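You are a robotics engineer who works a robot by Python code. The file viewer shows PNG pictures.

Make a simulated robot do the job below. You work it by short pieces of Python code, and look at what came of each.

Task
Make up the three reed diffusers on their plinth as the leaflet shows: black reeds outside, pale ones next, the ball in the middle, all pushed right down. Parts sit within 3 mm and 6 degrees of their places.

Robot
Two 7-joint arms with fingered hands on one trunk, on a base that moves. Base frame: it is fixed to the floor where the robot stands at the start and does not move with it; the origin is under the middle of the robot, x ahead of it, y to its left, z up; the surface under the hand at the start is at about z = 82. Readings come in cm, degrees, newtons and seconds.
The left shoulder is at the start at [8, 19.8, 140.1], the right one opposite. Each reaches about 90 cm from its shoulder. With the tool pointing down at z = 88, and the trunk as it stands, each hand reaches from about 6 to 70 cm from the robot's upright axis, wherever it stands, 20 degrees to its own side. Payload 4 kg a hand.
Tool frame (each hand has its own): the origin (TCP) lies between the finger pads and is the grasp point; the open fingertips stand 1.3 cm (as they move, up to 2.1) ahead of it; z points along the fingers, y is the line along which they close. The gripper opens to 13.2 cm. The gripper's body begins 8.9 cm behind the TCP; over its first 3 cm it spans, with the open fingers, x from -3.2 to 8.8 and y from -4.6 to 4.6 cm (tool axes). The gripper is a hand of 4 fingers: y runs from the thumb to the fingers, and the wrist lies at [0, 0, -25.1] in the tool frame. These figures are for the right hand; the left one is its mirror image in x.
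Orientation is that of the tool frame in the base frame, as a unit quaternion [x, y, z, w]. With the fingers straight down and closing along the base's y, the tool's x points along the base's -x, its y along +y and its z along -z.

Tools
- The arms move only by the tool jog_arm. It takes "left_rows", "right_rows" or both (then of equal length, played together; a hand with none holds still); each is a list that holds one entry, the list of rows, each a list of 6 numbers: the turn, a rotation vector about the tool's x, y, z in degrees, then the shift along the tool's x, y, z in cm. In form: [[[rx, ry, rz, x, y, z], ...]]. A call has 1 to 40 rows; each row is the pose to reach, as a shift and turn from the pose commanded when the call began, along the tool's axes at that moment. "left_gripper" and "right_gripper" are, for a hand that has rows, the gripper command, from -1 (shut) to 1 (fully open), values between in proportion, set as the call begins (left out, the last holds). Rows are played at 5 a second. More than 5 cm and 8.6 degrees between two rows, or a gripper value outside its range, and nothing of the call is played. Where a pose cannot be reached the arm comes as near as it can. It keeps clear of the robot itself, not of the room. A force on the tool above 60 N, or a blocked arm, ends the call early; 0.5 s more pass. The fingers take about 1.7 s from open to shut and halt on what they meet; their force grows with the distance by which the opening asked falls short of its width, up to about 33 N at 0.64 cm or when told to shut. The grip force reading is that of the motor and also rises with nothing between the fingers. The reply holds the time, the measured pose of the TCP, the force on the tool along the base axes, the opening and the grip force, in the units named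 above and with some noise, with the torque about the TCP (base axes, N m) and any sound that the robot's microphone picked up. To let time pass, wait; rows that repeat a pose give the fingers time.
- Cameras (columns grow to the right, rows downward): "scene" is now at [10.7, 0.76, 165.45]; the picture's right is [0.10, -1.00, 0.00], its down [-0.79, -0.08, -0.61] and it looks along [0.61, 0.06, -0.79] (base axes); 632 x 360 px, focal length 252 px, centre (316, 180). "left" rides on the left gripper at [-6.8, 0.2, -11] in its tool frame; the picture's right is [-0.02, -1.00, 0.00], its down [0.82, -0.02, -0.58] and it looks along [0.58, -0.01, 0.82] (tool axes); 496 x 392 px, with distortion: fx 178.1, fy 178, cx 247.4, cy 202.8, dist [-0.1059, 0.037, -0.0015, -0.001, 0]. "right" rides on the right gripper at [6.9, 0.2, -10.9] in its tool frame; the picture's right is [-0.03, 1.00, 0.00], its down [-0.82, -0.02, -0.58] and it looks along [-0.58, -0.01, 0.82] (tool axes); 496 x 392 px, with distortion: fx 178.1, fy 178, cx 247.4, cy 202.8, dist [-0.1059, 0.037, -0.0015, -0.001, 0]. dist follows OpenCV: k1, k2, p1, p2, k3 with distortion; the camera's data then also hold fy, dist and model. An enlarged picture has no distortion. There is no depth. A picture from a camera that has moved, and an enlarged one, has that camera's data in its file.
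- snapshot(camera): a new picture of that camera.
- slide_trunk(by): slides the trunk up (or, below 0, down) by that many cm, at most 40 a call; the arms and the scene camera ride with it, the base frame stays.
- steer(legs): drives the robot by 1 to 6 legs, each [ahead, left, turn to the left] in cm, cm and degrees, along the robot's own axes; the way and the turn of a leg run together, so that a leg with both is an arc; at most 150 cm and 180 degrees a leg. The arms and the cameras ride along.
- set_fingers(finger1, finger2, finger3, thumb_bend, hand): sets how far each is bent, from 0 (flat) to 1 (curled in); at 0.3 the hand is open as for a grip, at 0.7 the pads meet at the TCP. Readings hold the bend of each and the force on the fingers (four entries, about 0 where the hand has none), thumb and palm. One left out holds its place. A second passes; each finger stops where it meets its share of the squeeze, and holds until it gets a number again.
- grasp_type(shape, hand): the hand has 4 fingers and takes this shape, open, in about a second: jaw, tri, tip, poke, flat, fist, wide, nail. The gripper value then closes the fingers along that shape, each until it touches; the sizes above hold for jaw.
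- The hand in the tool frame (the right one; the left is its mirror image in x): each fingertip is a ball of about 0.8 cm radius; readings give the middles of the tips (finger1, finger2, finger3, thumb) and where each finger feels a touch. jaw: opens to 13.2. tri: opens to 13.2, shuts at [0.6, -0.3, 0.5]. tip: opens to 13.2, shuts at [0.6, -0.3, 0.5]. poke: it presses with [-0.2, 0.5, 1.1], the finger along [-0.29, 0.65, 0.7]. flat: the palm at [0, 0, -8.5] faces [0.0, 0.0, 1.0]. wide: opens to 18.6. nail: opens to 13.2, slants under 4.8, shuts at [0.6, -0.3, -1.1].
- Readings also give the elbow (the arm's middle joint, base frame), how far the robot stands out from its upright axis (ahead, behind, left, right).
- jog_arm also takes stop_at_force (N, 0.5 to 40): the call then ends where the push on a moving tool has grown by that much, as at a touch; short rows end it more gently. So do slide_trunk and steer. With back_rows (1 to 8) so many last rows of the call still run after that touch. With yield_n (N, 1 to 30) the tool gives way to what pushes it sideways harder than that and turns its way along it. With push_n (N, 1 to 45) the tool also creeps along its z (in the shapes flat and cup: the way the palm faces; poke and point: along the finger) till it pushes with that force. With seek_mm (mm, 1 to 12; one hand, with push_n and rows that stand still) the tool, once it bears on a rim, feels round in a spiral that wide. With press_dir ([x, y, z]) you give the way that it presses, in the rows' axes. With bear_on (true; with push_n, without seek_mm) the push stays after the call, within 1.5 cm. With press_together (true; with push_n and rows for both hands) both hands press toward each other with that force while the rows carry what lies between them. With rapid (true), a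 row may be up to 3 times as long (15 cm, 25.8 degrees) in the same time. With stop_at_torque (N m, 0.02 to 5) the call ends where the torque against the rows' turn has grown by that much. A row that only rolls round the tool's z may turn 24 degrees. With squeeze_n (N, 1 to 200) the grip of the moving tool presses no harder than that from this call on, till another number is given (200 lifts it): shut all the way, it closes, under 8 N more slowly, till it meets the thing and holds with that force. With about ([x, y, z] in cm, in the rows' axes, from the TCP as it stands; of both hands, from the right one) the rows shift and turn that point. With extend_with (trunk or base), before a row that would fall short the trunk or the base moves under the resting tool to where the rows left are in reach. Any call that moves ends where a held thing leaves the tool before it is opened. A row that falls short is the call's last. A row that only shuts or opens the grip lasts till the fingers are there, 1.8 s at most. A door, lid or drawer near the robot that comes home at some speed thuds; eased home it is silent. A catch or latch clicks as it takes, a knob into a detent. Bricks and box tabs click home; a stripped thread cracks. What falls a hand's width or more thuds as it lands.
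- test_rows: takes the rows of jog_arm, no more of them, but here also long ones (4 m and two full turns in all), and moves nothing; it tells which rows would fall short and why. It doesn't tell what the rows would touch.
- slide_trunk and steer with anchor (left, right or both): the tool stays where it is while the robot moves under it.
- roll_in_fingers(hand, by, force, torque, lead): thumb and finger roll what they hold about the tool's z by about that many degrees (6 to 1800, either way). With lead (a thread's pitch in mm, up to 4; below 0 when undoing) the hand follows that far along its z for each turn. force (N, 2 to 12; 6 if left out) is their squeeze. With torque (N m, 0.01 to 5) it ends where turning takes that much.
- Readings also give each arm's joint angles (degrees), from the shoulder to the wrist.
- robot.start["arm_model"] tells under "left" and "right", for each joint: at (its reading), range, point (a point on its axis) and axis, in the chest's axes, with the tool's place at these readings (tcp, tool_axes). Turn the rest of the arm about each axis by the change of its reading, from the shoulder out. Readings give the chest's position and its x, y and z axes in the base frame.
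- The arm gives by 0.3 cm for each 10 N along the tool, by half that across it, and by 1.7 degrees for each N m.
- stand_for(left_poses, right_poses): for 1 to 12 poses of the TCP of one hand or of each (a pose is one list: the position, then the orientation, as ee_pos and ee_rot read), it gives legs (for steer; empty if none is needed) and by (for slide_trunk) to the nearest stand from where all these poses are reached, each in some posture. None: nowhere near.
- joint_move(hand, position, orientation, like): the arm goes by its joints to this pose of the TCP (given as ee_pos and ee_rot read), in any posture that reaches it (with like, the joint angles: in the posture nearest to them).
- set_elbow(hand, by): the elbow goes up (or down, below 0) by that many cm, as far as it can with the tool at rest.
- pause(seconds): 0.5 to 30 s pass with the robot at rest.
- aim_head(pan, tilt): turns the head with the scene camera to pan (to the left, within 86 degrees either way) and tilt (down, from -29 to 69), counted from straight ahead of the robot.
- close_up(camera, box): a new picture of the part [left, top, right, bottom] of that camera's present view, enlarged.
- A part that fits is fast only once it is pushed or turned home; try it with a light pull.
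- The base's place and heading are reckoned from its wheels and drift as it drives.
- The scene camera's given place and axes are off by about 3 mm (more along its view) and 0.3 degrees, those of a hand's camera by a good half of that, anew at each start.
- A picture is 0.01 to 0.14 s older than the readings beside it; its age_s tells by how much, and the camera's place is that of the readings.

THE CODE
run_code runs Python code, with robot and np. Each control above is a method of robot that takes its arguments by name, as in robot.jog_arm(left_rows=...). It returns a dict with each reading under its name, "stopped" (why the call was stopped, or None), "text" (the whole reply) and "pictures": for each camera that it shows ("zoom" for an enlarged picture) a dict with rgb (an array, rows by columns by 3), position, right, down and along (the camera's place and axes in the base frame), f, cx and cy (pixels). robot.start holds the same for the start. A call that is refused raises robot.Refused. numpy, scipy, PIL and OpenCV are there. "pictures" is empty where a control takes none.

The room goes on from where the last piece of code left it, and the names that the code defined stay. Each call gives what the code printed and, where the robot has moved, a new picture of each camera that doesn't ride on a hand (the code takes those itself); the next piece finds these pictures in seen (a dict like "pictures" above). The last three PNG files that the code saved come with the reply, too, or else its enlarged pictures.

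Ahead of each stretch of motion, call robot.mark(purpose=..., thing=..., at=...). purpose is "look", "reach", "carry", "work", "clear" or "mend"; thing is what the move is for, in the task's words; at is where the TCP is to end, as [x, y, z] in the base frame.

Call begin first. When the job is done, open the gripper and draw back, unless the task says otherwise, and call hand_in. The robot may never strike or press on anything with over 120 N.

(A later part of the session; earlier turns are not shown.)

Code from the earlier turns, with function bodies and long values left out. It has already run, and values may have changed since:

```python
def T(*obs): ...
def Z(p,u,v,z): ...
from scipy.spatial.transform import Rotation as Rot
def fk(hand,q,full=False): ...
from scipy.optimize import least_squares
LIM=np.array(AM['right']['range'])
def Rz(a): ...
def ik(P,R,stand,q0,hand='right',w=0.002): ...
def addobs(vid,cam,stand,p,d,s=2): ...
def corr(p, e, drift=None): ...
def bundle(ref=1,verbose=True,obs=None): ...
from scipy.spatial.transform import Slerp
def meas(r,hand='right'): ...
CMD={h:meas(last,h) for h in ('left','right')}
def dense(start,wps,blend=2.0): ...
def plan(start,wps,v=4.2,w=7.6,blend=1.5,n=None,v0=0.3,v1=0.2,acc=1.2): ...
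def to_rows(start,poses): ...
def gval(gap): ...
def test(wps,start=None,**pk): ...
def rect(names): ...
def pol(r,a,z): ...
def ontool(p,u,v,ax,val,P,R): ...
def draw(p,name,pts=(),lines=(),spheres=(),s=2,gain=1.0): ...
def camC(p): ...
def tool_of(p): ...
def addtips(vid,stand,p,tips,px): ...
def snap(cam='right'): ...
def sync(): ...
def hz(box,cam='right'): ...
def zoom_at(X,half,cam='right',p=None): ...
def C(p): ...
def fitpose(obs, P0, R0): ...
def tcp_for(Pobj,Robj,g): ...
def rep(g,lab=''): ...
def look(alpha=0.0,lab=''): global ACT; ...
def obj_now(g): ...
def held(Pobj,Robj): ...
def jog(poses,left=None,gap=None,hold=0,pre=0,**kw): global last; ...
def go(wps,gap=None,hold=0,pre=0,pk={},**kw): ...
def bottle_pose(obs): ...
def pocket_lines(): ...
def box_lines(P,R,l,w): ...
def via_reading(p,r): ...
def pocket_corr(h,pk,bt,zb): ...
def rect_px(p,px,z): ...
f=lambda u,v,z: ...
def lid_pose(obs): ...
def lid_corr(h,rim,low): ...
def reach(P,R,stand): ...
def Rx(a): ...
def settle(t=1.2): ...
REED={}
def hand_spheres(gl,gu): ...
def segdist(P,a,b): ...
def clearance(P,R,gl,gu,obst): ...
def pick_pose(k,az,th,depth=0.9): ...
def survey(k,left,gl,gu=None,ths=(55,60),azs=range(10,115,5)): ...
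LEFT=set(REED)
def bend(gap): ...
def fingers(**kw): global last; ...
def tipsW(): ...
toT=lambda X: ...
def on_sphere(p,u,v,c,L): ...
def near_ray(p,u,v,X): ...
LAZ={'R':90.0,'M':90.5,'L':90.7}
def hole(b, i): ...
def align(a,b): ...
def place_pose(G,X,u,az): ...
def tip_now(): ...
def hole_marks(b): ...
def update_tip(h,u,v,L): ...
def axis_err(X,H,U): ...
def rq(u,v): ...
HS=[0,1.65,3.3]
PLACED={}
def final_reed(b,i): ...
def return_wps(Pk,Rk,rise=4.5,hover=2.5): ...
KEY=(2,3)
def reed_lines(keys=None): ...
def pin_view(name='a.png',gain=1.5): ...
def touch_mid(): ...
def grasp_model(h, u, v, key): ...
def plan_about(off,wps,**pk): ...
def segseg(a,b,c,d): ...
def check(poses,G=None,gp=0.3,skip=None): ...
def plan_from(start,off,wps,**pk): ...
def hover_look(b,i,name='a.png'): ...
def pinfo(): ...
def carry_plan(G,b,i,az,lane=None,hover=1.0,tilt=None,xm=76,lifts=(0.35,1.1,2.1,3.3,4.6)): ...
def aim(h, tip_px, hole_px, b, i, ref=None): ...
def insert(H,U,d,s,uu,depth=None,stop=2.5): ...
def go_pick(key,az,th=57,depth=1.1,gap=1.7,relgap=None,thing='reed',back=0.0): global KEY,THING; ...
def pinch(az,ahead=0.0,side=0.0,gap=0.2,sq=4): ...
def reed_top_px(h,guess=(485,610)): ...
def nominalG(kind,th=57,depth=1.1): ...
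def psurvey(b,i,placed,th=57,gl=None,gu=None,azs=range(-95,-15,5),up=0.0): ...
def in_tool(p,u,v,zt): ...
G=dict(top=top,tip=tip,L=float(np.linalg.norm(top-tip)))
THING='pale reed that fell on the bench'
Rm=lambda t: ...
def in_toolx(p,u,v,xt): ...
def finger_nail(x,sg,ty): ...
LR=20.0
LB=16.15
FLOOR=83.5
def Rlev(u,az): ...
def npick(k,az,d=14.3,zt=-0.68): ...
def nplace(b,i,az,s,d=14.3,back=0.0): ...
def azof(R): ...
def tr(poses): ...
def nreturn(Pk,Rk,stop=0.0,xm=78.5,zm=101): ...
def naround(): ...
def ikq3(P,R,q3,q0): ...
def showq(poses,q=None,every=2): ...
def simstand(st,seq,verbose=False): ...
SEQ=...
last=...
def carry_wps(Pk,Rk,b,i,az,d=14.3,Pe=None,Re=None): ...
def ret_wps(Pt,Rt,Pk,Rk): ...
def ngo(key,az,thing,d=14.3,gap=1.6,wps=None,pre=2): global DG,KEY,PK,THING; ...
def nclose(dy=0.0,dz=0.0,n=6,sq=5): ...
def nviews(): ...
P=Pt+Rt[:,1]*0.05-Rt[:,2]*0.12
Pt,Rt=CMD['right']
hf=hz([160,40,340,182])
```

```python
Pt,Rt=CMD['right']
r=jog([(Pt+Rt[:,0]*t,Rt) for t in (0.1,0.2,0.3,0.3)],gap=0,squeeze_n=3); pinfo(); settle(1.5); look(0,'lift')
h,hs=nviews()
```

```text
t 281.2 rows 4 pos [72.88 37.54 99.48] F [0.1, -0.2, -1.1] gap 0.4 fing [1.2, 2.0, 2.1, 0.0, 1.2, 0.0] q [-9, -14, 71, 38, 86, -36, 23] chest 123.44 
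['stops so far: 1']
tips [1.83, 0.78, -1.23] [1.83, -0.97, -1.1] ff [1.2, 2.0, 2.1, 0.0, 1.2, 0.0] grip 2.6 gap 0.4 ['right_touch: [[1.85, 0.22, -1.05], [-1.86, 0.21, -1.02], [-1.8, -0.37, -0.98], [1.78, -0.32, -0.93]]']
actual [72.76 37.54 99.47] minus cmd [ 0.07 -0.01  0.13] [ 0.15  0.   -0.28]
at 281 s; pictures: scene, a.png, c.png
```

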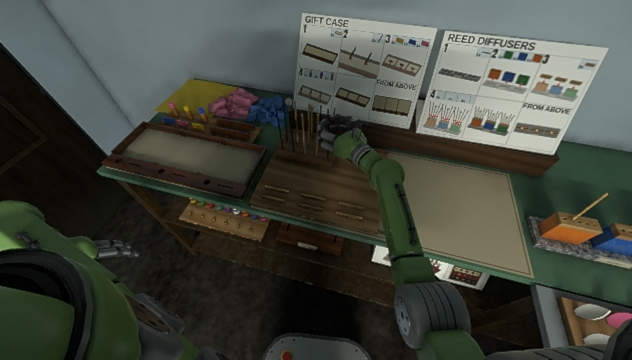

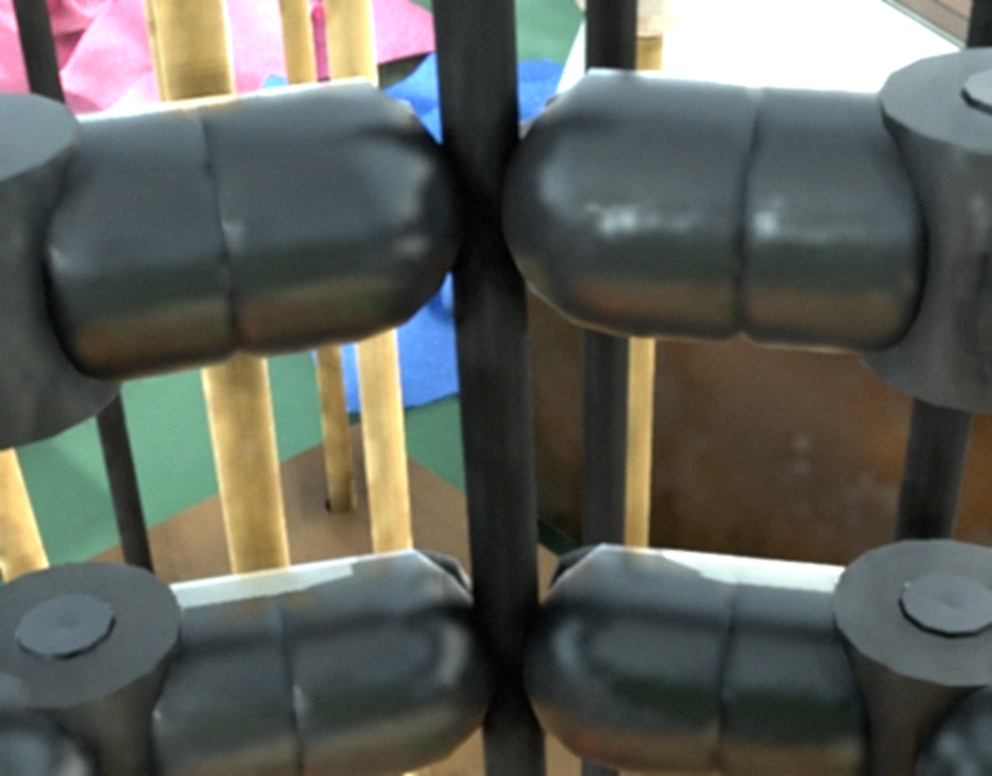

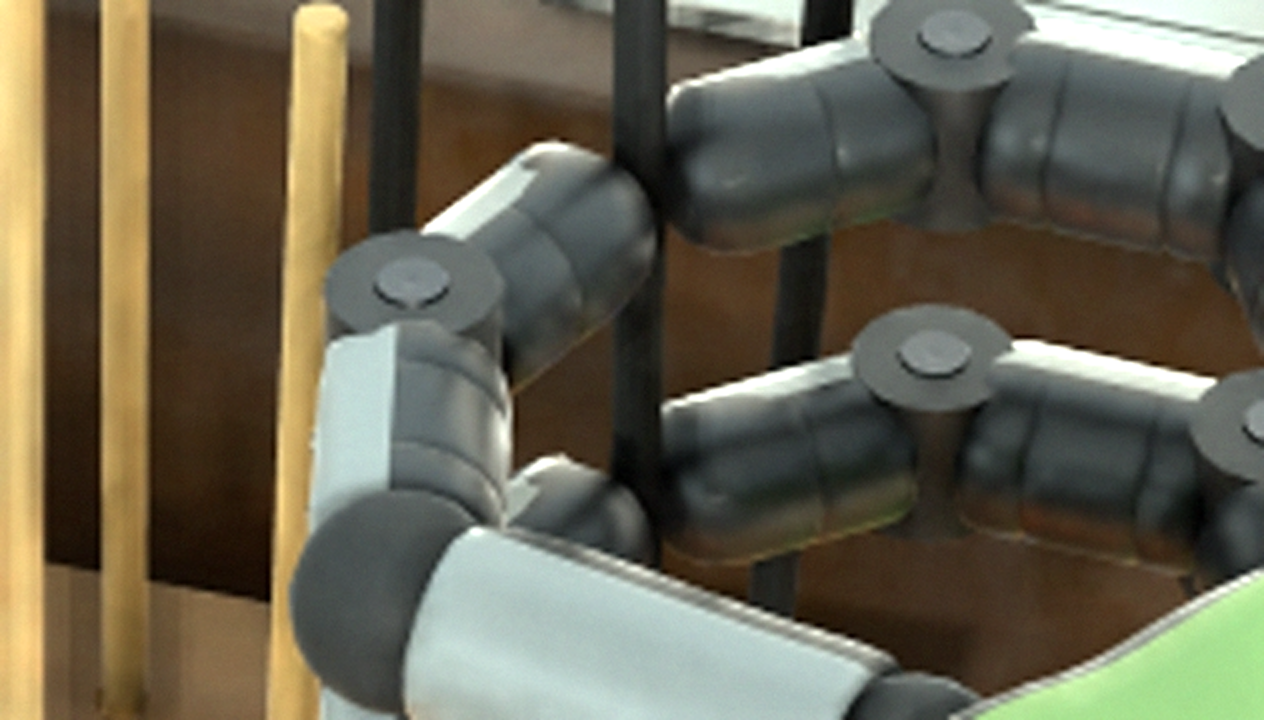

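```python
def nmodel(h,u,v,zt=-0.88):
    top=in_tool(h,u,v,zt); L=LB if REED[KEY]['kind']=='O' else LR
    mid=np.array([0,-0.1,zt]); tip=np.array([top[0]-L,-0.1,zt]); print('top',top,'tip',tip); return dict(top=np.r_[top[0],-0.1,zt],tip=tip,L=L)
def hover_pose(b,i,az,hover=1.0,back=0.0):
    H,U=hole(b,i); Ub=U-np.tan(np.radians(back))*np.array([np.cos(np.radians(az)),np.sin(np.radians(az)),0]); Ub/=np.linalg.norm(Ub)
    uT=(G['top']-G['tip'])/G['L']; R0=Rlev(Ub,az); R=align(R0@uT,Ub)@R0
    return H+Ub*hover-R@G['tip']-NOFFP,R
NOFFP=np.array([0.0,0.0,-0.1])
def ncarry(b,i,az,lifted=2.3,hover=1.0,back=0.0,run=True,mod=None):
    global TGT
    Pt,Rt=CMD['right']; Pk=Pt-Rt[:,0]*lifted; Pe,Re=hover_pose(b,i,az,hover,back); TGT=(b,i,az)
    w=carry_wps(Pk,Rt,b,i,az,Pe=Pe,Re=Re)
    if mod: w=mod(w)
    poses=plan(CMD['right'],w[:1],v=1.3,v0=0.4,v1=1.3,acc=0.6); poses+=plan(poses[-1],w[1:],blend=0.8,v=4.4,w=7.0,v0=1.3,acc=0.9)
    c=check(poses,G,0.3,KEY)
    if not (c[0]>0.1 and c[1]>0.15 and c[2]) or len(poses)>39 or not run: print('NOT RUN'); return poses
    LEFT.discard(KEY)
    robot.mark(purpose='carry',thing=THING,at=Pe.tolist())
    r=jog(poses,hold=1); pinfo()
    return nhover()
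def nhover():
    b,i,az=TGT; settle(); look(0,'over'); H,U=hole(b,i)
    hh=zoom_at((tip_now()+H)/2,24); draw(C(hh),'a.png',gain=1.4,pts=[tip_now(),H])
    ht=hz([205,70,285,232]); draw(C(ht),'b.png',gain=2.0,pts=[ACT[0]+ACT[1]@G['top']])
    hs=None
    if b=='L' or (b=='M' and i==2) or PAN: hs=zoom_at(H+[0,0,1],24,'scene'); draw(C(hs),'c.png',gain=1.4,pts=[tip_now(),H])
    return hh,ht,hs
PAN=False
G=nmodel(hf,218*2,180*2)
res=ncarry('L',2,-18)
```

```text
top [ 5.57 -0.26 -0.88] tip [-14.43  -0.1   -0.88]
24 rows; hand (np.float64(1.34), 1, "((0, 3), 'lo-1_0')") reed (np.float64(1.24), 23, "('L', 1)") every row is in reach
t 285.2 rows 25 pos [ 71.31 -10.03 108.65] F [-0.2, -0.2, 0.2] gap 0.36 fing [1.0, 2.0, 1.9, 0.1, 1.1, 0.0] q [38, -40, 87, 63, 74, -43, 39] chest 122.8 STOP stopped in row 18 (right hand): the arm was blocked (arm near the robot's body); the comma
['stops so far: 2']
tips [1.81, 0.8, -1.13] [1.83, -0.97, -1.1] ff [1.0, 2.0, 1.9, 0.1, 1.1, 0.0] grip 2.6 gap 0.36 ['right_touch: [[1.78, 0.07, -0.91], [-1.9, 0.16, -1.01], [-1.79, -0.29, -0.96], [1.77, -0.25, -0.91]]']
actual [ 71.16  -9.94 108.61] minus cmd [0. 0. 0.] [0. 0. 0.]
at 285 s; pictures: scene, a.png, b.png, c.png
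```

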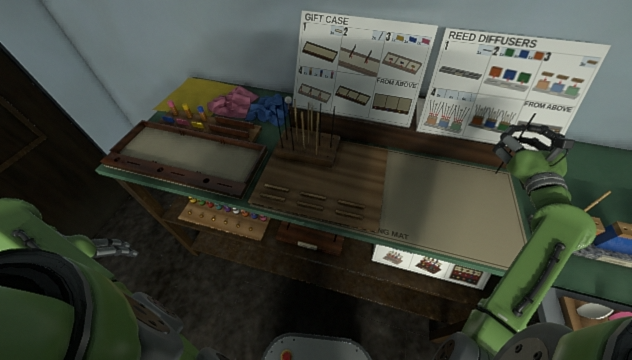

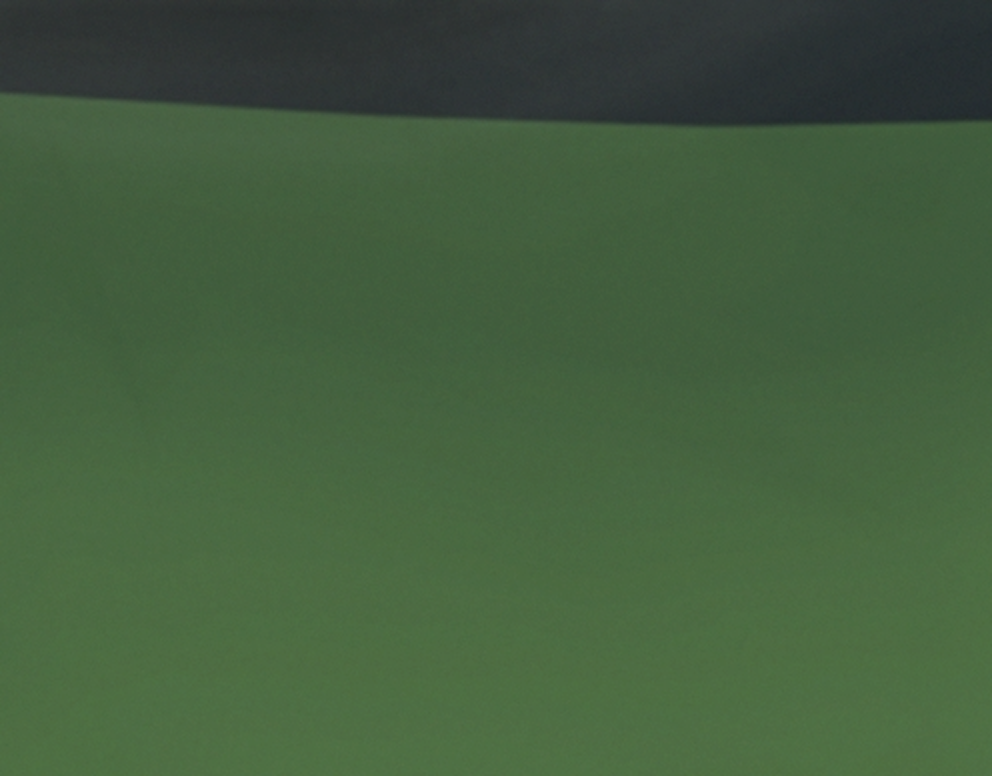

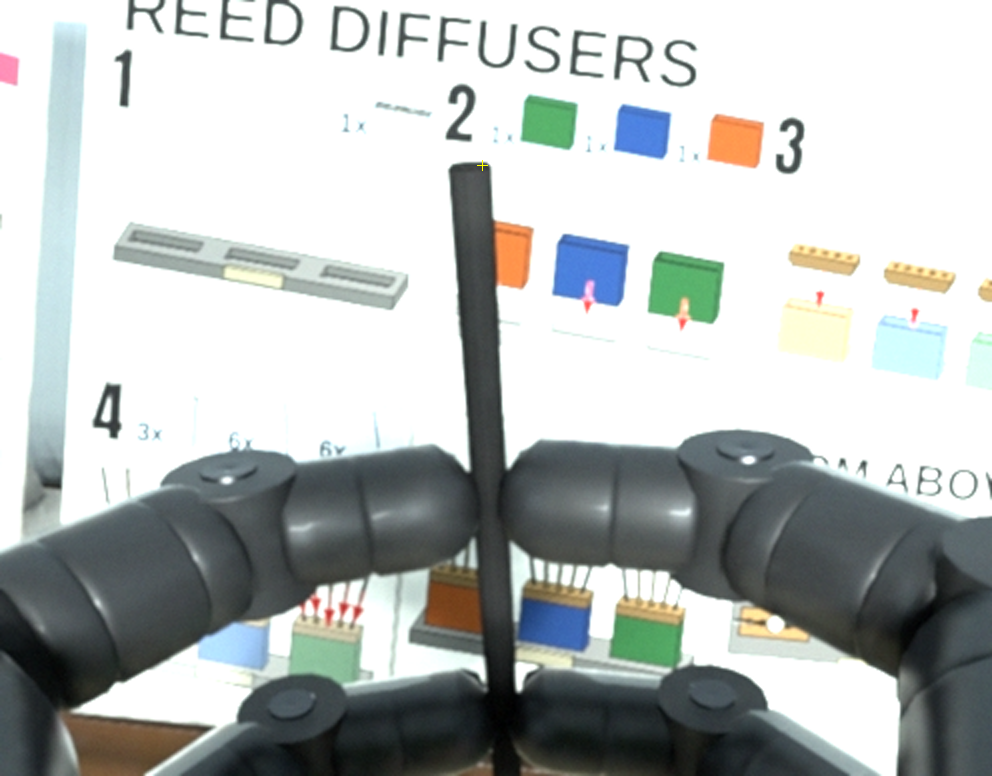

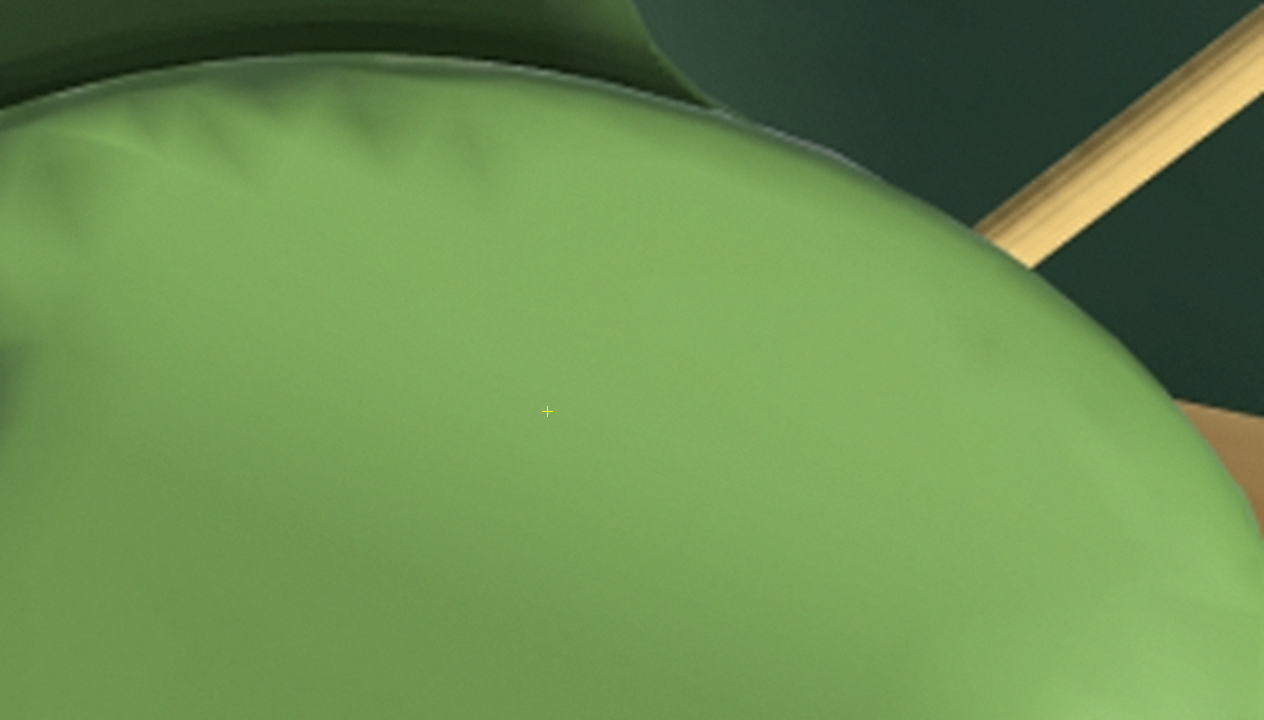

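```python
ST=(4.9,21.95,10.3,122.8)
def bodyd(q):
    pts=fk('right',q,True)[2]; return min(np.hypot(max(p[0]+5,0),max(abs(p[1])-8,0)) for p in (pts[2],pts[3],(pts[2]+pts[3])/2))
print([round(bodyd(np.array(q,float)),1) for q in ([63.5,-63.8,83.2,63.3,114,-74,13],[38,-40,87,63,74,-43,39],[85,-62,92,59,114,-78,16])])
def runq(ps,q):
    Q=[];E=[]
    for P,R in ps:
        q,er=ik(P,R,ST,q); Q.append(q); E.append(er)
    Q=np.array(Q); return Q,max(E),min(bodyd(q) for q in Q)
def simall(q,seq,cur):
    for k,paz,b,i,az in seq:
        d=12.3 if i==0 else 14.3; Pk,Rk=npick(k,paz,d)
        Q1,e1,b1=runq(plan(cur,ret_wps(*cur,Pk,Rk)),q); cur=nplace(b,i,az,-8.4,d)
        Q2,e2,b2=runq(plan((Pk,Rk),carry_wps(Pk,Rk,b,i,az,d)+[cur]),Q1[-1]); q=Q2[-1]; Q=np.r_[Q1,Q2]
        print(k,b,i,'body',round(b1,1),round(b2,1),'q3 pick/place',int(Q1[-1][2]),int(q[2]),'q5',int(Q[:,4].min()),int(Q[:,4].max()),'q6max',int(Q[:,5].max()),'step',int(np.abs(np.diff(Q,axis=0)).max()),'err',round(max(e1,e2),1))
qn=np.array(last['right_joint angles']); Pe,Re=hover_pose('L',2,-18); cur=nplace('L',2,-18,-8.4)
for q3 in (45,25,5):
    q,er=ikq3(*CMD['right'],q3,qn); print('start',np.round(q).astype(int),'elbow z',round(fk('right',q,True)[2][3][2]-fk('right',qn,True)[2][3][2],1))
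    Q,e,bd=runq(plan(CMD['right'],[(Pe+[3,3,1.3],Re),(Pe,Re),cur]),q); print(' L+2 body',round(bd,1),np.round(Q[-1]).astype(int))
    simall(Q[-1],SEQ[1:],cur)
```

```text
[np.float64(6.1), np.float64(6.7), np.float64(11.5)]
start [ 38 -16  45  96  63 -53  60] elbow z -7.3
 L+2 body 12.1 [ 57 -13  25  95  78 -36  24]
(0, 3) R 1 body 11.6 15.0 q3 pick/place 27 -4 q5 33 86 q6max -12 step 13 err 0.0
(1, 4) R 2 body 12.8 17.2 q3 pick/place 16 -5 q5 44 107 q6max -12 step 18 err 0.0
(1, 3) M -2 body 13.3 18.3 q3 pick/place 12 19 q5 42 102 q6max -19 step 24 err 0.0
(0, 2) M -1 body 13.8 17.0 q3 pick/place 13 14 q5 53 90 q6max -32 step 10 err 0.0
(1, 2) M 1 body 14.0 18.5 q3 pick/place 7 11 q5 62 92 q6max -39 step 8 err 0.0
(0, 1) M 2 body 14.1 17.4 q3 pick/place 10 9 q5 59 92 q6max -31 step 8 err 0.0
(0, 0) L -2 body 14.2 17.7 q3 pick/place 7 20 q5 61 93 q6max -29 step 10 err 0.0
(1, 1) L -1 body 13.5 16.3 q3 pick/place 14 21 q5 29 93 q6max -16 step 7 err 0.0
(2, 2) M 0 body 13.4 16.9 q3 pick/place 4 9 q5 71 111 q6max -33 step 11 err 0.0
start [ 38  -4  25 109  61 -57  65] elbow z -9.4
 L+2 body 15.3 [ 57  -5   9 104  75 -37  28]
(0, 3) R 1 body 14.1 17.3 q3 pick/place 10 -8 q5 30 85 q6max -12 step 15 err 0.0
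(1, 4) R 2 body 14.8 19.1 q3 pick/place 4 -9 q5 41 106 q6max -13 step 20 err 0.0
(1, 3) M -2 body 15.1 20.1 q3 pick/place 2 8 q5 41 102 q6max -19 step 26 err 0.0
(0, 2) M -1 body 15.4 18.5 q3 pick/place 4 4 q5 51 90 q6max -33 step 10 err 0.0
(1, 2) M 1 body 15.6 20.0 q3 pick/place 0 2 q5 61 91 q6max -39 step 8 err 0.0
(0, 1) M 2 body 15.7 18.8 q3 pick/place 1 1 q5 57 92 q6max -31 step 8 err 0.0
(0, 0) L -2 body 15.7 19.1 q3 pick/place 0 9 q5 59 92 q6max -29 step 10 err 0.0
(1, 1) L -1 body 15.2 17.9 q3 pick/place 4 10 q5 28 92 q6max -17 step 7 err 0.0
(2, 2) M 0 body 15.2 18.6 q3 pick/place -2 0 q5 69 111 q6max -33 step 11 err 0.0
start [ 38   7   5 121  60 -59  69] elbow z -10.6
 L+2 body 18.1 [ 57   3  -6 113  74 -37  30]
(0, 3) R 1 body 16.6 19.6 q3 pick/place -5 -12 q5 29 85 q6max -12 step 16 err 0.0
(1, 4) R 2 body 16.9 21.1 q3 pick/place -7 -12 q5 40 106 q6max -13 step 20 err 0.0
(1, 3) M -2 body 17.1 21.9 q3 pick/place -8 -4 q5 41 102 q6max -19 step 27 err 0.0
(0, 2) M -1 body 17.1 20.1 q3 pick/place -6 -5 q5 51 89 q6max -33 step 10 err 0.0
(1, 2) M 1 body 17.2 21.5 q3 pick/place -9 -7 q5 60 91 q6max -39 step 8 err 0.0
(0, 1) M 2 body 17.3 20.4 q3 pick/place -7 -7 q5 57 91 q6max -32 step 8 err 0.0
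(0, 0) L -2 body 17.3 20.7 q3 pick/place -8 -2 q5 59 92 q6max -29 step 10 err 0.0
(1, 1) L -1 body 16.9 19.6 q3 pick/place -6 -2 q5 27 92 q6max -18 step 8 err 0.0
(2, 2) M 0 body 17.0 20.4 q3 pick/place -10 -8 q5 68 111 q6max -33 step 12 err 0.0
at 285 s; pictures: none, as the robot has not moved
```

```python
r=robot.set_elbow(hand='right',by=-7.0); last=r; print(r['time'],r['stopped'],r['right_joint angles'],r['right_elbow'],r['chest position']); pinfo()
settle(0.8); sync()
Pe,Re=hover_pose('L',2,-18)
poses=plan(CMD['right'],[(Pe+[2.5,3,1.3],Re),(Pe,Re)],blend=0.8,v=4.0,w=7.0,acc=0.9)
c=check(poses,G,0.3); Q,e,bd=runq(poses,np.array(last['right_joint angles'])); print(bd,e)
if c[2] and bd>9 and min(last['right_finger forces'][:3])>0.5:
    r=jog(poses,hold=1); pinfo(); res=nhover()
```

```text
286.3 None [38.1, -38.7, 85.5, 64.7, 72.6, -43.7, 40.3] [19.78, 1.79, 100.72] [4.89, 21.91, 122.58]
tips [1.81, 0.8, -1.13] [1.83, -0.97, -1.1] ff [1.0, 1.9, 1.9, 0.0, 1.0, 0.0] grip 3.2 gap 0.36 ['right_touch: [[1.79, 0.1, -0.85], [-1.89, 0.26, -0.95], [-1.81, -0.4, -1.0], [1.82, -0.31, -0.94]]']
10 rows; hand (np.float64(1.86), 9, "(('L', 1), 'up1_0')") reed (np.float64(1.24), 9, "('L', 1)") every row is in reach
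5.978571071445245 0.0003087729363787935
at 286 s; pictures: scene
```

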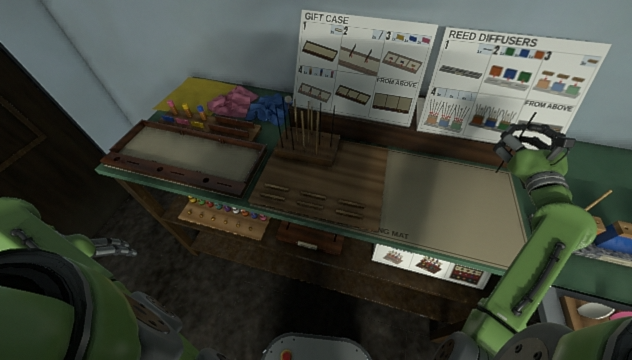

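```python
print('\n'.join(l_ for l_ in last['text'].split('\n') if not l_.startswith('left_')))
print([m for m in dir(robot) if not m.startswith('_')])
```

```text
time: 286.3
right_ee_pos: [71.28, -9.98, 108.68]
right_ee_rot: [0.699, 0.066, 0.712, 0.011]
right_wrist_force: [-0.5, 0.4, -0.1]
right_ft_torque: [0.03, 0.02, 0.0]
right_finger_gap: 0.36
right_gripper_force: 3.2
right_shape: nail
right_bend: [0.75, 0.74, 0.74, 0.59]
right_finger forces: [1.0, 1.9, 1.9, 0.0, 1.0, 0.0]
right_fingertips: [[1.81, 0.8, -1.13], [-1.82, 0.79, -1.22], [-1.81, -0.94, -1.2], [1.83, -0.97, -1.1]]
right_touch: [[1.79, 0.1, -0.85], [-1.89, 0.26, -0.95], [-1.81, -0.4, -1.0], [1.82, -0.31, -0.94]]
right_joint angles: [38.1, -38.7, 85.5, 64.7, 72.6, -43.7, 40.3]
right_elbow: [19.78, 1.79, 100.72]
trunk travel left (down, up): [-63.8, 20.2]
robot x, y, heading: [5.08, 22.16, 10.3]
stands out: [59.8, 27.5, 64.5, 49.3]
chest position: [4.89, 21.91, 122.58]
chest axes: [[0.9839, 0.1788, -0.0011], [-0.1788, 0.9839, -0.0004], [0.001, 0.0006, 1.0]]
head pan, tilt: [5.5, 52.2]
stops so far: 2
['Refused', 'start']
at 286 s; pictures: none, as the robot has not moved
```

```python
qn=np.array(last['right_joint angles'])
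Pj=np.array([69.5,-16.,109.0]); Rj=Slerp([0,1],Rot.from_matrix([CMD['right'][1],Re]))(0.4).as_matrix()
qj,er=ikq3(Pj,Rj,40,qn); print(np.round(qj),er,bodyd(qj))
for t in np.linspace(0,1,7):
    q=qn*(1-t)+qj*t; p,r_=fk('right',q); Pw=Rz(ST[2])@p+np.array([ST[0],ST[1],ST[3]]); Rw=Rz(ST[2])@r_; print(round(t,2),np.round(Pw,1),np.round(Pw+Rw@G['tip'],1),round(bodyd(q),1))
```

```text
[ 43. -14.  40. 100.  56. -50.  61.] 3.6667077232440644e-13 13.479430158962666
0.0 [ 71.2  -9.9 109.2] [ 70.7 -11.5  94.8] 7.0
0.17 [ 71.1 -10.9 108.9] [ 70.6 -12.5  94.5] 7.9
0.33 [ 70.9 -11.8 108.7] [ 70.4 -13.6  94.3] 9.0
0.5 [ 70.7 -12.8 108.6] [ 70.1 -14.7  94.2] 10.0
0.67 [ 70.4 -13.9 108.6] [ 69.8 -15.8  94.3] 11.1
0.83 [ 70.  -14.9 108.7] [ 69.4 -16.9  94.4] 12.3
1.0 [ 69.5 -16.  109. ] [ 68.9 -18.   94.7] 13.5
at 286 s; pictures: none, as the robot has not moved
```

```python
r=robot.joint_move(hand='right',position=Pj.tolist(),orientation=Rot.from_matrix(Rj).as_quat().tolist(),like=qj.tolist()); last=r
print(r['time'],r['stopped'],r['right_ee_pos'],r['right_joint angles'],r['right_elbow'],r['chest position']); pinfo()
CMD['right']=(Pj,Rj)
poses=plan(CMD['right'],[(Pe+[2.0,2.5,1.2],Re),(Pe,Re)],blend=0.8,v=4.0,w=7.0,acc=0.9)
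c=check(poses,G,0.3); Q,e,bd=runq(poses,np.array(last['right_joint angles'])); print(bd,e)
if c[2] and bd>9 and min(last['right_finger forces'][:3])>0.5 and np.linalg.norm(np.array(r['right_ee_pos'])-Pj)<0.7:
    r=jog(poses,hold=1); pinfo(); res=nhover()
```

```text
287.2 None [69.54, -16.17, 109.13] [43.0, -39.5, 85.5, 65.7, 68.3, -39.8, 39.8] [19.34, 1.56, 100.58] [4.86, 21.88, 122.58]
tips [1.81, 0.8, -1.13] [1.83, -0.97, -1.1] ff [1.0, 1.8, 1.8, 0.0, 1.1, 0.1] grip 3.2 gap 0.36 ['right_touch: [[1.79, 0.14, -0.8], [-1.99, 0.18, -0.99], [-1.72, -0.3, -1.02], [1.78, -0.26, -0.97]]']
8 rows; hand (np.float64(1.86), 7, "(('L', 1), 'up1_0')") reed (np.float64(1.24), 7, "('L', 1)") every row is in reach
6.209800581466733 0.00028686441079322855
at 287 s; pictures: scene
```

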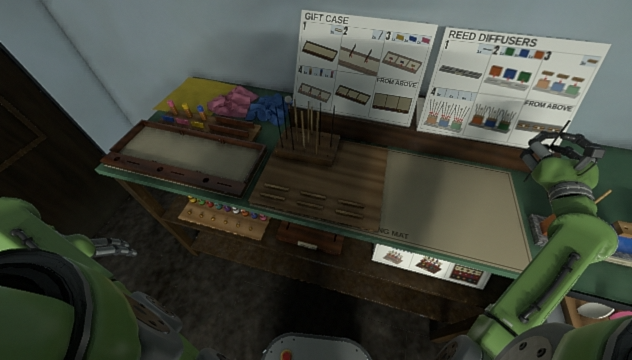

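```python
ST=(4.9,21.9,10.3,122.6); STAND=ST
def ik(P,R,stand,q0,hand='right',w=0.002):
    bx,by,h,cz=stand
    Pc=Rz(-h)@(np.array(P)-np.array([bx,by,cz])); Rc=Rz(-h)@R
    def f(q):
        p,r,pts,_=fk(hand,q,True)
        return np.r_[p-Pc,20*Rot.from_matrix(r@Rc.T).as_rotvec(),w*(q-q0),min(pts[3][2]+cz-100.3,0)]
    s=least_squares(f,np.clip(q0,LIM[:,0]+2.1,LIM[:,1]-2.1),bounds=(LIM[:,0]+2,LIM[:,1]-2))
    return s.x,np.linalg.norm(s.fun[:6])
qn=np.array(last['right_joint angles']); print('now',bodyd(qn))
for az in (-18,-12,-8,-4,0):
  for back in (0,2):
    Pe,Re=hover_pose('L',2,az,0.9,back); cur=nplace('L',2,az,-8.4,14.4,back)
    ps=plan(CMD['right'],[(Pe+[3,1.5,1.2],Re),(Pe,Re),cur]); Q,e,bd=runq(ps,qn)
    cl=min(clearance(*nplace('L',2,az,s,14.4,back),0.25,0.25,{0:dict(kind='R',base=PLACED[('L',1)]['base'],top=PLACED[('L',1)]['top'])})[0] for s in np.arange(0.5,-8.6,-0.5))
    print(az,back,'clear',cl,[round(bodyd(q),1) for q in Q],np.round(Q[-1]).astype(int),round(e,1))
```

```text
now 6.72942726602825
-18 0 clear 0.43 [np.float64(6.7), np.float64(6.6), np.float64(6.6), np.float64(6.6), np.float64(6.5), np.float64(6.6), np.float64(6.9), np.float64(7.1), np.float64(7.1)] [ 57 -42  85  45 109 -34 -12] 0.0
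-18 2 clear 0.58 [np.float64(6.6), np.float64(6.5), np.float64(6.4), np.float64(6.3), np.float64(6.3), np.float64(6.6), np.float64(6.8), np.float64(7.1), np.float64(7.2)] [ 57 -42  85  44 116 -35 -19] 0.0
-12 0 clear 0.24 [np.float64(6.8), np.float64(6.9), np.float64(7.3), np.float64(7.6), np.float64(7.6), np.float64(7.7), np.float64(8.0), np.float64(8.1), np.float64(8.2)] [ 60 -38  84  44 106 -44  -4] 0.0
-12 2 clear 0.39 [np.float64(6.7), np.float64(6.8), np.float64(7.0), np.float64(7.3), np.float64(7.4), np.float64(7.7), np.float64(7.9), np.float64(8.2), np.float64(8.3)] [ 61 -38  84  42 112 -45  -9] 0.0
-8 0 clear 0.1 [np.float64(6.8), np.float64(7.1), np.float64(7.8), np.float64(8.4), np.float64(8.4), np.float64(8.6), np.float64(8.8), np.float64(9.0), np.float64(9.1)] [ 63 -35  83  42 106 -52   0] 0.0
-8 2 clear 0.25 [np.float64(6.8), np.float64(7.0), np.float64(7.5), np.float64(8.1), np.float64(8.2), np.float64(8.5), np.float64(8.7), np.float64(9.0), np.float64(9.1)] [ 63 -35  83  41 110 -52  -4] 0.0
-4 0 clear -0.04 [np.float64(6.9), np.float64(7.4), np.float64(8.3), np.float64(9.3), np.float64(9.3), np.float64(9.4), np.float64(9.6), np.float64(9.8), np.float64(9.9)] [ 64 -31  81  41 106 -59   4] 0.0
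-4 2 clear 0.11 [np.float64(6.9), np.float64(7.2), np.float64(8.1), np.float64(9.0), np.float64(9.1), np.float64(9.3), np.float64(9.6), np.float64(9.8), np.float64(9.9)] [ 65 -31  81  39 110 -59   1] 0.0
0 0 clear -0.18 [np.float64(7.0), np.float64(7.6), np.float64(9.0), np.float64(10.3), np.float64(10.2), np.float64(10.4), np.float64(10.6), np.float64(10.8), np.float64(10.9)] [ 66 -27  79  39 107 -65   8] 0.0
0 2 clear -0.03 [np.float64(6.9), np.float64(7.5), np.float64(8.7), np.float64(10.0), np.float64(10.1), np.float64(10.3), np.float64(10.5), np.float64(10.8), np.float64(10.9)] [ 66 -27  79  38 110 -66   5] 0.0
at 287 s; pictures: none, as the robot has not moved
```

```python
TGT=('L',2,-9); Pe,Re=hover_pose('L',2,-9,0.9,1.5)
poses=plan(CMD['right'],[(np.array([69,-23.5,108.8]),Rlev(Re[:,0],0)),(Pe+[1.8,0.2,0.9],Rlev(Re[:,0],-6)),(Pe,Re)],blend=0.8,v=3.5,w=7.0,acc=0.9)
c=check(poses,G,0.3); Q,e,bd=runq(poses,np.array(last['right_joint angles'])); print([round(float(bodyd(q)),1) for q in Q],e)
if c[2] and bd>6.9:
    r=jog(poses,hold=1); pinfo()
    if not r['stopped']: res=nhover()
```

```text
9 rows; hand (np.float64(1.72), 8, "(('L', 1), 'up1_0')") reed (np.float64(1.23), 8, "('L', 1)") every row is in reach
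[7.0, 7.7, 8.9, 10.6, 10.1, 9.4, 8.7, 8.2, 8.0] 0.00038217488971974394
t 290.2 rows 10 pos [ 63.16 -26.18 107.06] F [-0.5, 0.0, 0.1] gap 0.36 fing [0.9, 1.7, 1.7, 0.0, 0.9, 0.0] q [60, -35, 76, 68, 86, -50, 27] chest 122.58 
['stops so far: 2']
tips [1.82, 0.8, -1.21] [1.83, -0.97, -1.1] ff [0.9, 1.7, 1.7, 0.0, 0.9, 0.0] grip 3.0 gap 0.36 ['right_touch: [[1.82, 0.1, -0.92], [-2.01, 0.22, -1.02], [-1.74, -0.32, -1.04], [1.76, -0.27, -0.91]]']
actual [ 63.01 -26.21 107.16] minus cmd [0.08 0.03 0.15] [ 0.15  0.06 -0.17]
at 290 s; pictures: scene, a.png, b.png, c.png
```

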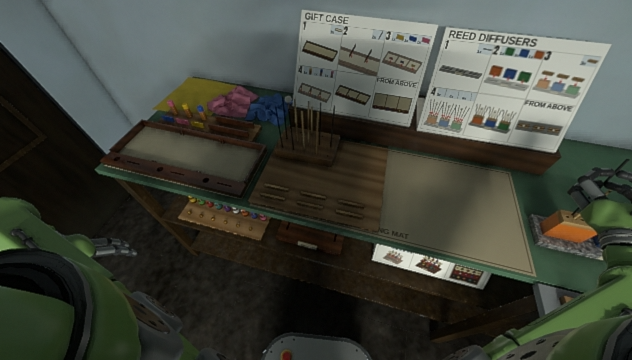

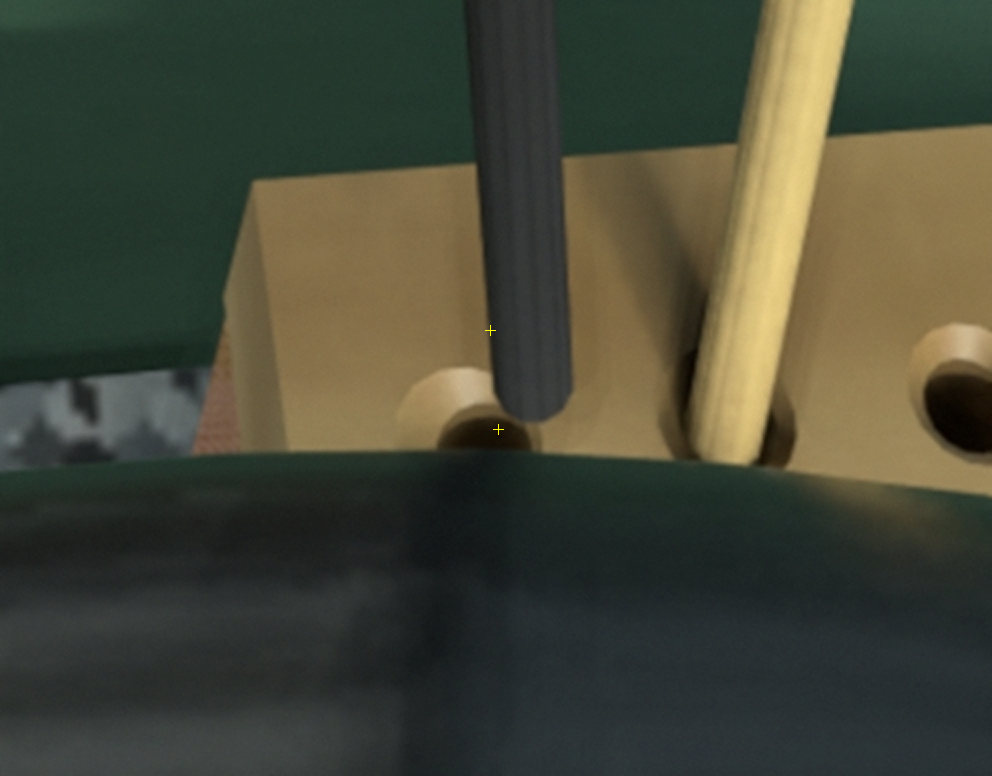

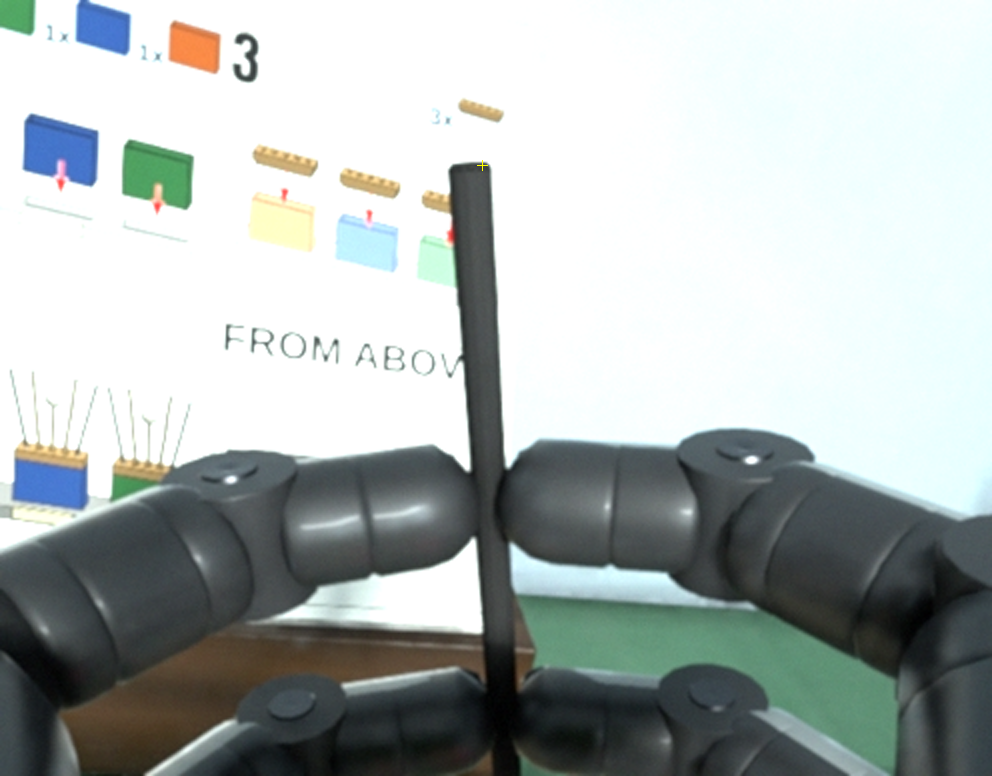

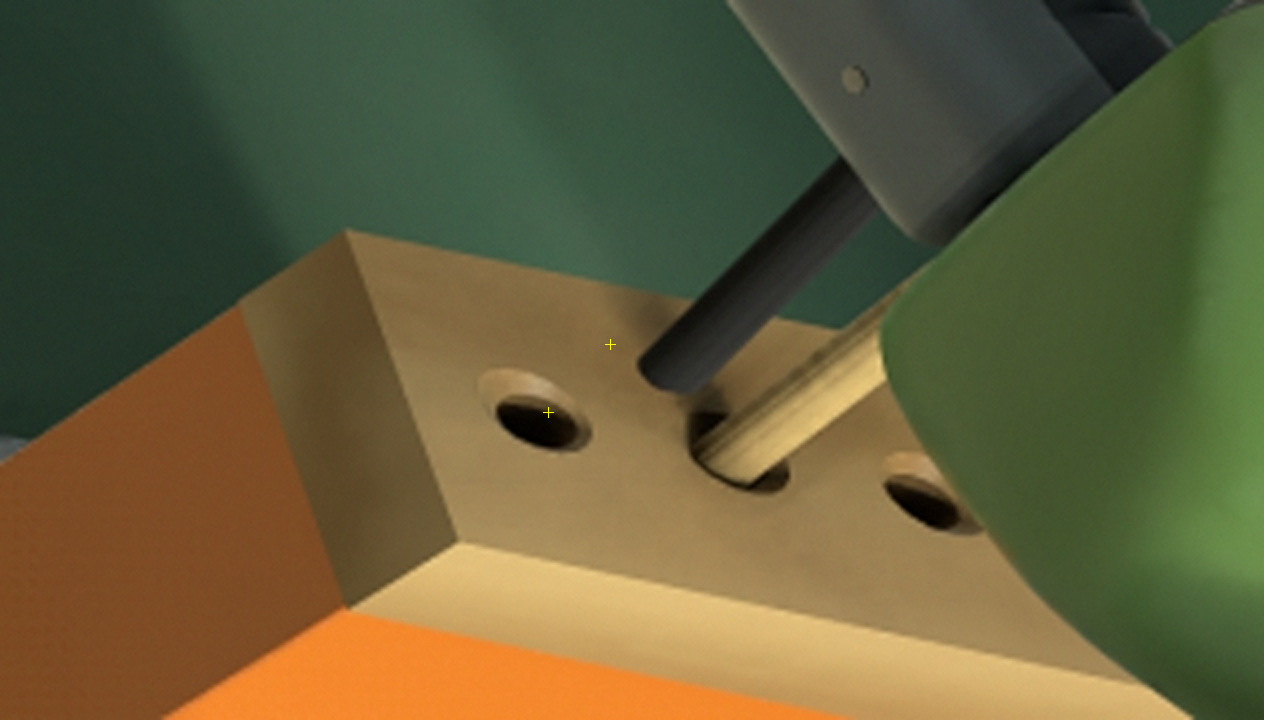

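```python
hh,ht,hs=res
def naim(hh,tip_px,hole_px,ref=None,hs=None,stip=None,shole=None):
    b,i,az=TGT; ref=i if ref is None else ref; H0,U=hole(b,i); e=Rz(LAZ[b])@np.array([1.,0,0])
    Pa,Ra=tool_of(hh); X=Pa+Ra@in_toolx(hh,*tip_px,G['tip'][0]); Hc=Z(C(hh),*hole_px,91.85)-e*1.72*ref; H=Hc+e*np.sign(i)*HS[abs(i)]
    d,s=axis_err(X,H,U); print('hand only: lid',Hc,'tip in tool',Ra.T@(X-Pa),'corr',d,'height',round(s,2))
    if hs is not None:
        Xt,e1=T((C(hh),*tip_px),(C(hs),*stip)); Xh,e2=T((C(hh),*hole_px),(C(hs),*shole)); d2,s2=axis_err(Xt,Xh+e*(np.sign(i)*HS[abs(i)]-1.72*ref),U)
        print('stereo: tip',Xt,e1,'hole',Xh,e2,'corr',d2,'height',round(s2,2)); d=(d+d2)/2; s=(s+s2)/2
    tipT=Ra.T@(X-Pa); mid=np.array([0,-0.1,G['mid'] if 'mid' in G else -0.88]); ax=(mid-tipT)/np.linalg.norm(mid-tipT)
    G['tip']=tipT; G['top']=tipT+ax*G['L']; uu=Ra@ax; print('angle off',np.degrees(np.cross(uu,U)))
    return H,U,d,s,uu
A=naim(hh,(535,397),(470,437),hs=hs,stip=(665,372),shole=(535,410))
print(Z(C(hh),965,393,91.85),Z(C(hh),727,415,91.85))
```

```text
hand only: lid [ 62.53 -32.5   91.85] tip in tool [-14.43   0.16  -1.27] corr [ 0.37  0.22 -0.05] height 1.13
stereo: tip [ 62.   -29.07  93.33] [0.05 0.05] hole [ 62.43 -29.03  91.96] [0.01 0.01] corr [ 0.43  0.18 -0.04] height 1.36
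angle off [ 0.84 -0.32  0.07]
[ 62.49 -32.41  91.85] [ 62.49 -30.76  91.85]
at 290 s; pictures: none, as the robot has not moved
```

```python
def ninsert(H,U,d,s,uu,az=None,back=0.0,over=0.3,stop=2.5,depth=None,run=True):
    b,i,az0=TGT; az=az0 if az is None else az
    Pt,Rt=CMD['right']; T0=Pt+Rt@G['tip']; T1=T0+d; Hm=T1-U*(s+0.8)
    Ub=U-np.tan(np.radians(back))*np.array([np.cos(np.radians(az)),np.sin(np.radians(az)),0]); Ub/=np.linalg.norm(Ub)
    Rn=align(uu,Ub)@Rt; sl=Slerp([0,1],Rot.from_matrix([Rt,Rn])); daz=az-azof(Rn)
    full=(H[2]-FLOOR)/Ub[2]+over if depth is None else depth
    tipat=lambda x: Hm+Ub*(0.8+x)
    xs=[s-0.15]; 
    while xs[-1]>-full:
        x=xs[-1]; step=0.3 if x>-0.5 else (0.5 if x>-full+1.0 else 0.27); xs.append(max(x-step,-full))
    poses=[]; R=sl(0.5).as_matrix(); poses.append((T0+(tipat(s)-T0)*0.6-R@G['tip'],R)); poses.append((tipat(s-0.03)-Rn@G['tip'],Rn))
    for x in xs:
        f=np.clip((-0.8-x)/4.0,0,1); R=Rot.from_rotvec(Ub*np.radians(daz*f)).as_matrix()@Rn; poses.append((tipat(x)-R@G['tip'],R))
    Q,e,bd=runq(poses,np.array(last['right_joint angles'])); c=check(poses,None,0.25); print('body',round(bd,1),'err',round(e,2))
    if not run or not c[2]: print('NOT RUN'); return
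    robot.mark(purpose='work',thing=THING,at=poses[-1][0].tolist())
    r=jog(poses,stop_at_force=stop,hold=1); settle(); look(0,'down'); print('tip now',tip_now(),'top',ACT[0]+ACT[1]@G['top'],'reading dz',round(last['right_ee_pos'][2]-ACT[0][2],2)); pinfo()
    ht=hz([205,70,285,232]); draw(C(ht),'b.png',gain=1.6,pts=[ACT[0]+ACT[1]@G['top']])
    h=snap(); draw(C(h),'a.png',gain=1.3); return ht
ht=ninsert(*A,az=-17,back=2.0)
```

```text
27 rows; hand (np.float64(0.18), 26, "(('L', 1), 'up1_0')") reed (9,) every row is in reach
body 7.0 err 0.0
t 296.1 rows 28 pos [ 62.99 -28.36  97.7 ] F [-0.2, 0.6, 0.6] gap 0.24 fing [0.1, 1.5, 1.5, 0.0, 0.0, 0.1] q [58, -27, 53, 72, 100, -35, 2] chest 122.18 STOP stopped in row 27 (right hand): the held thing left the tool; the commanded pose is now th
['stops so far: 2']
actual [ 63.01 -28.15  97.62] minus cmd [0. 0. 0.] [0. 0. 0.]
tip now [ 62.73 -30.89  83.4 ] top [ 62.   -26.61 102.92] reading dz 0.08
tips [1.8, 0.55, -1.28] [1.8, -0.87, -1.06] ff [0.1, 1.5, 1.5, 0.0, 0.0, 0.1] grip 2.9 gap 0.24 ['right_touch: [-, [-2.08, 0.28, -0.47], [-1.91, -0.31, -0.59], -]']
at 296 s; pictures: scene, b.png, a.png
```

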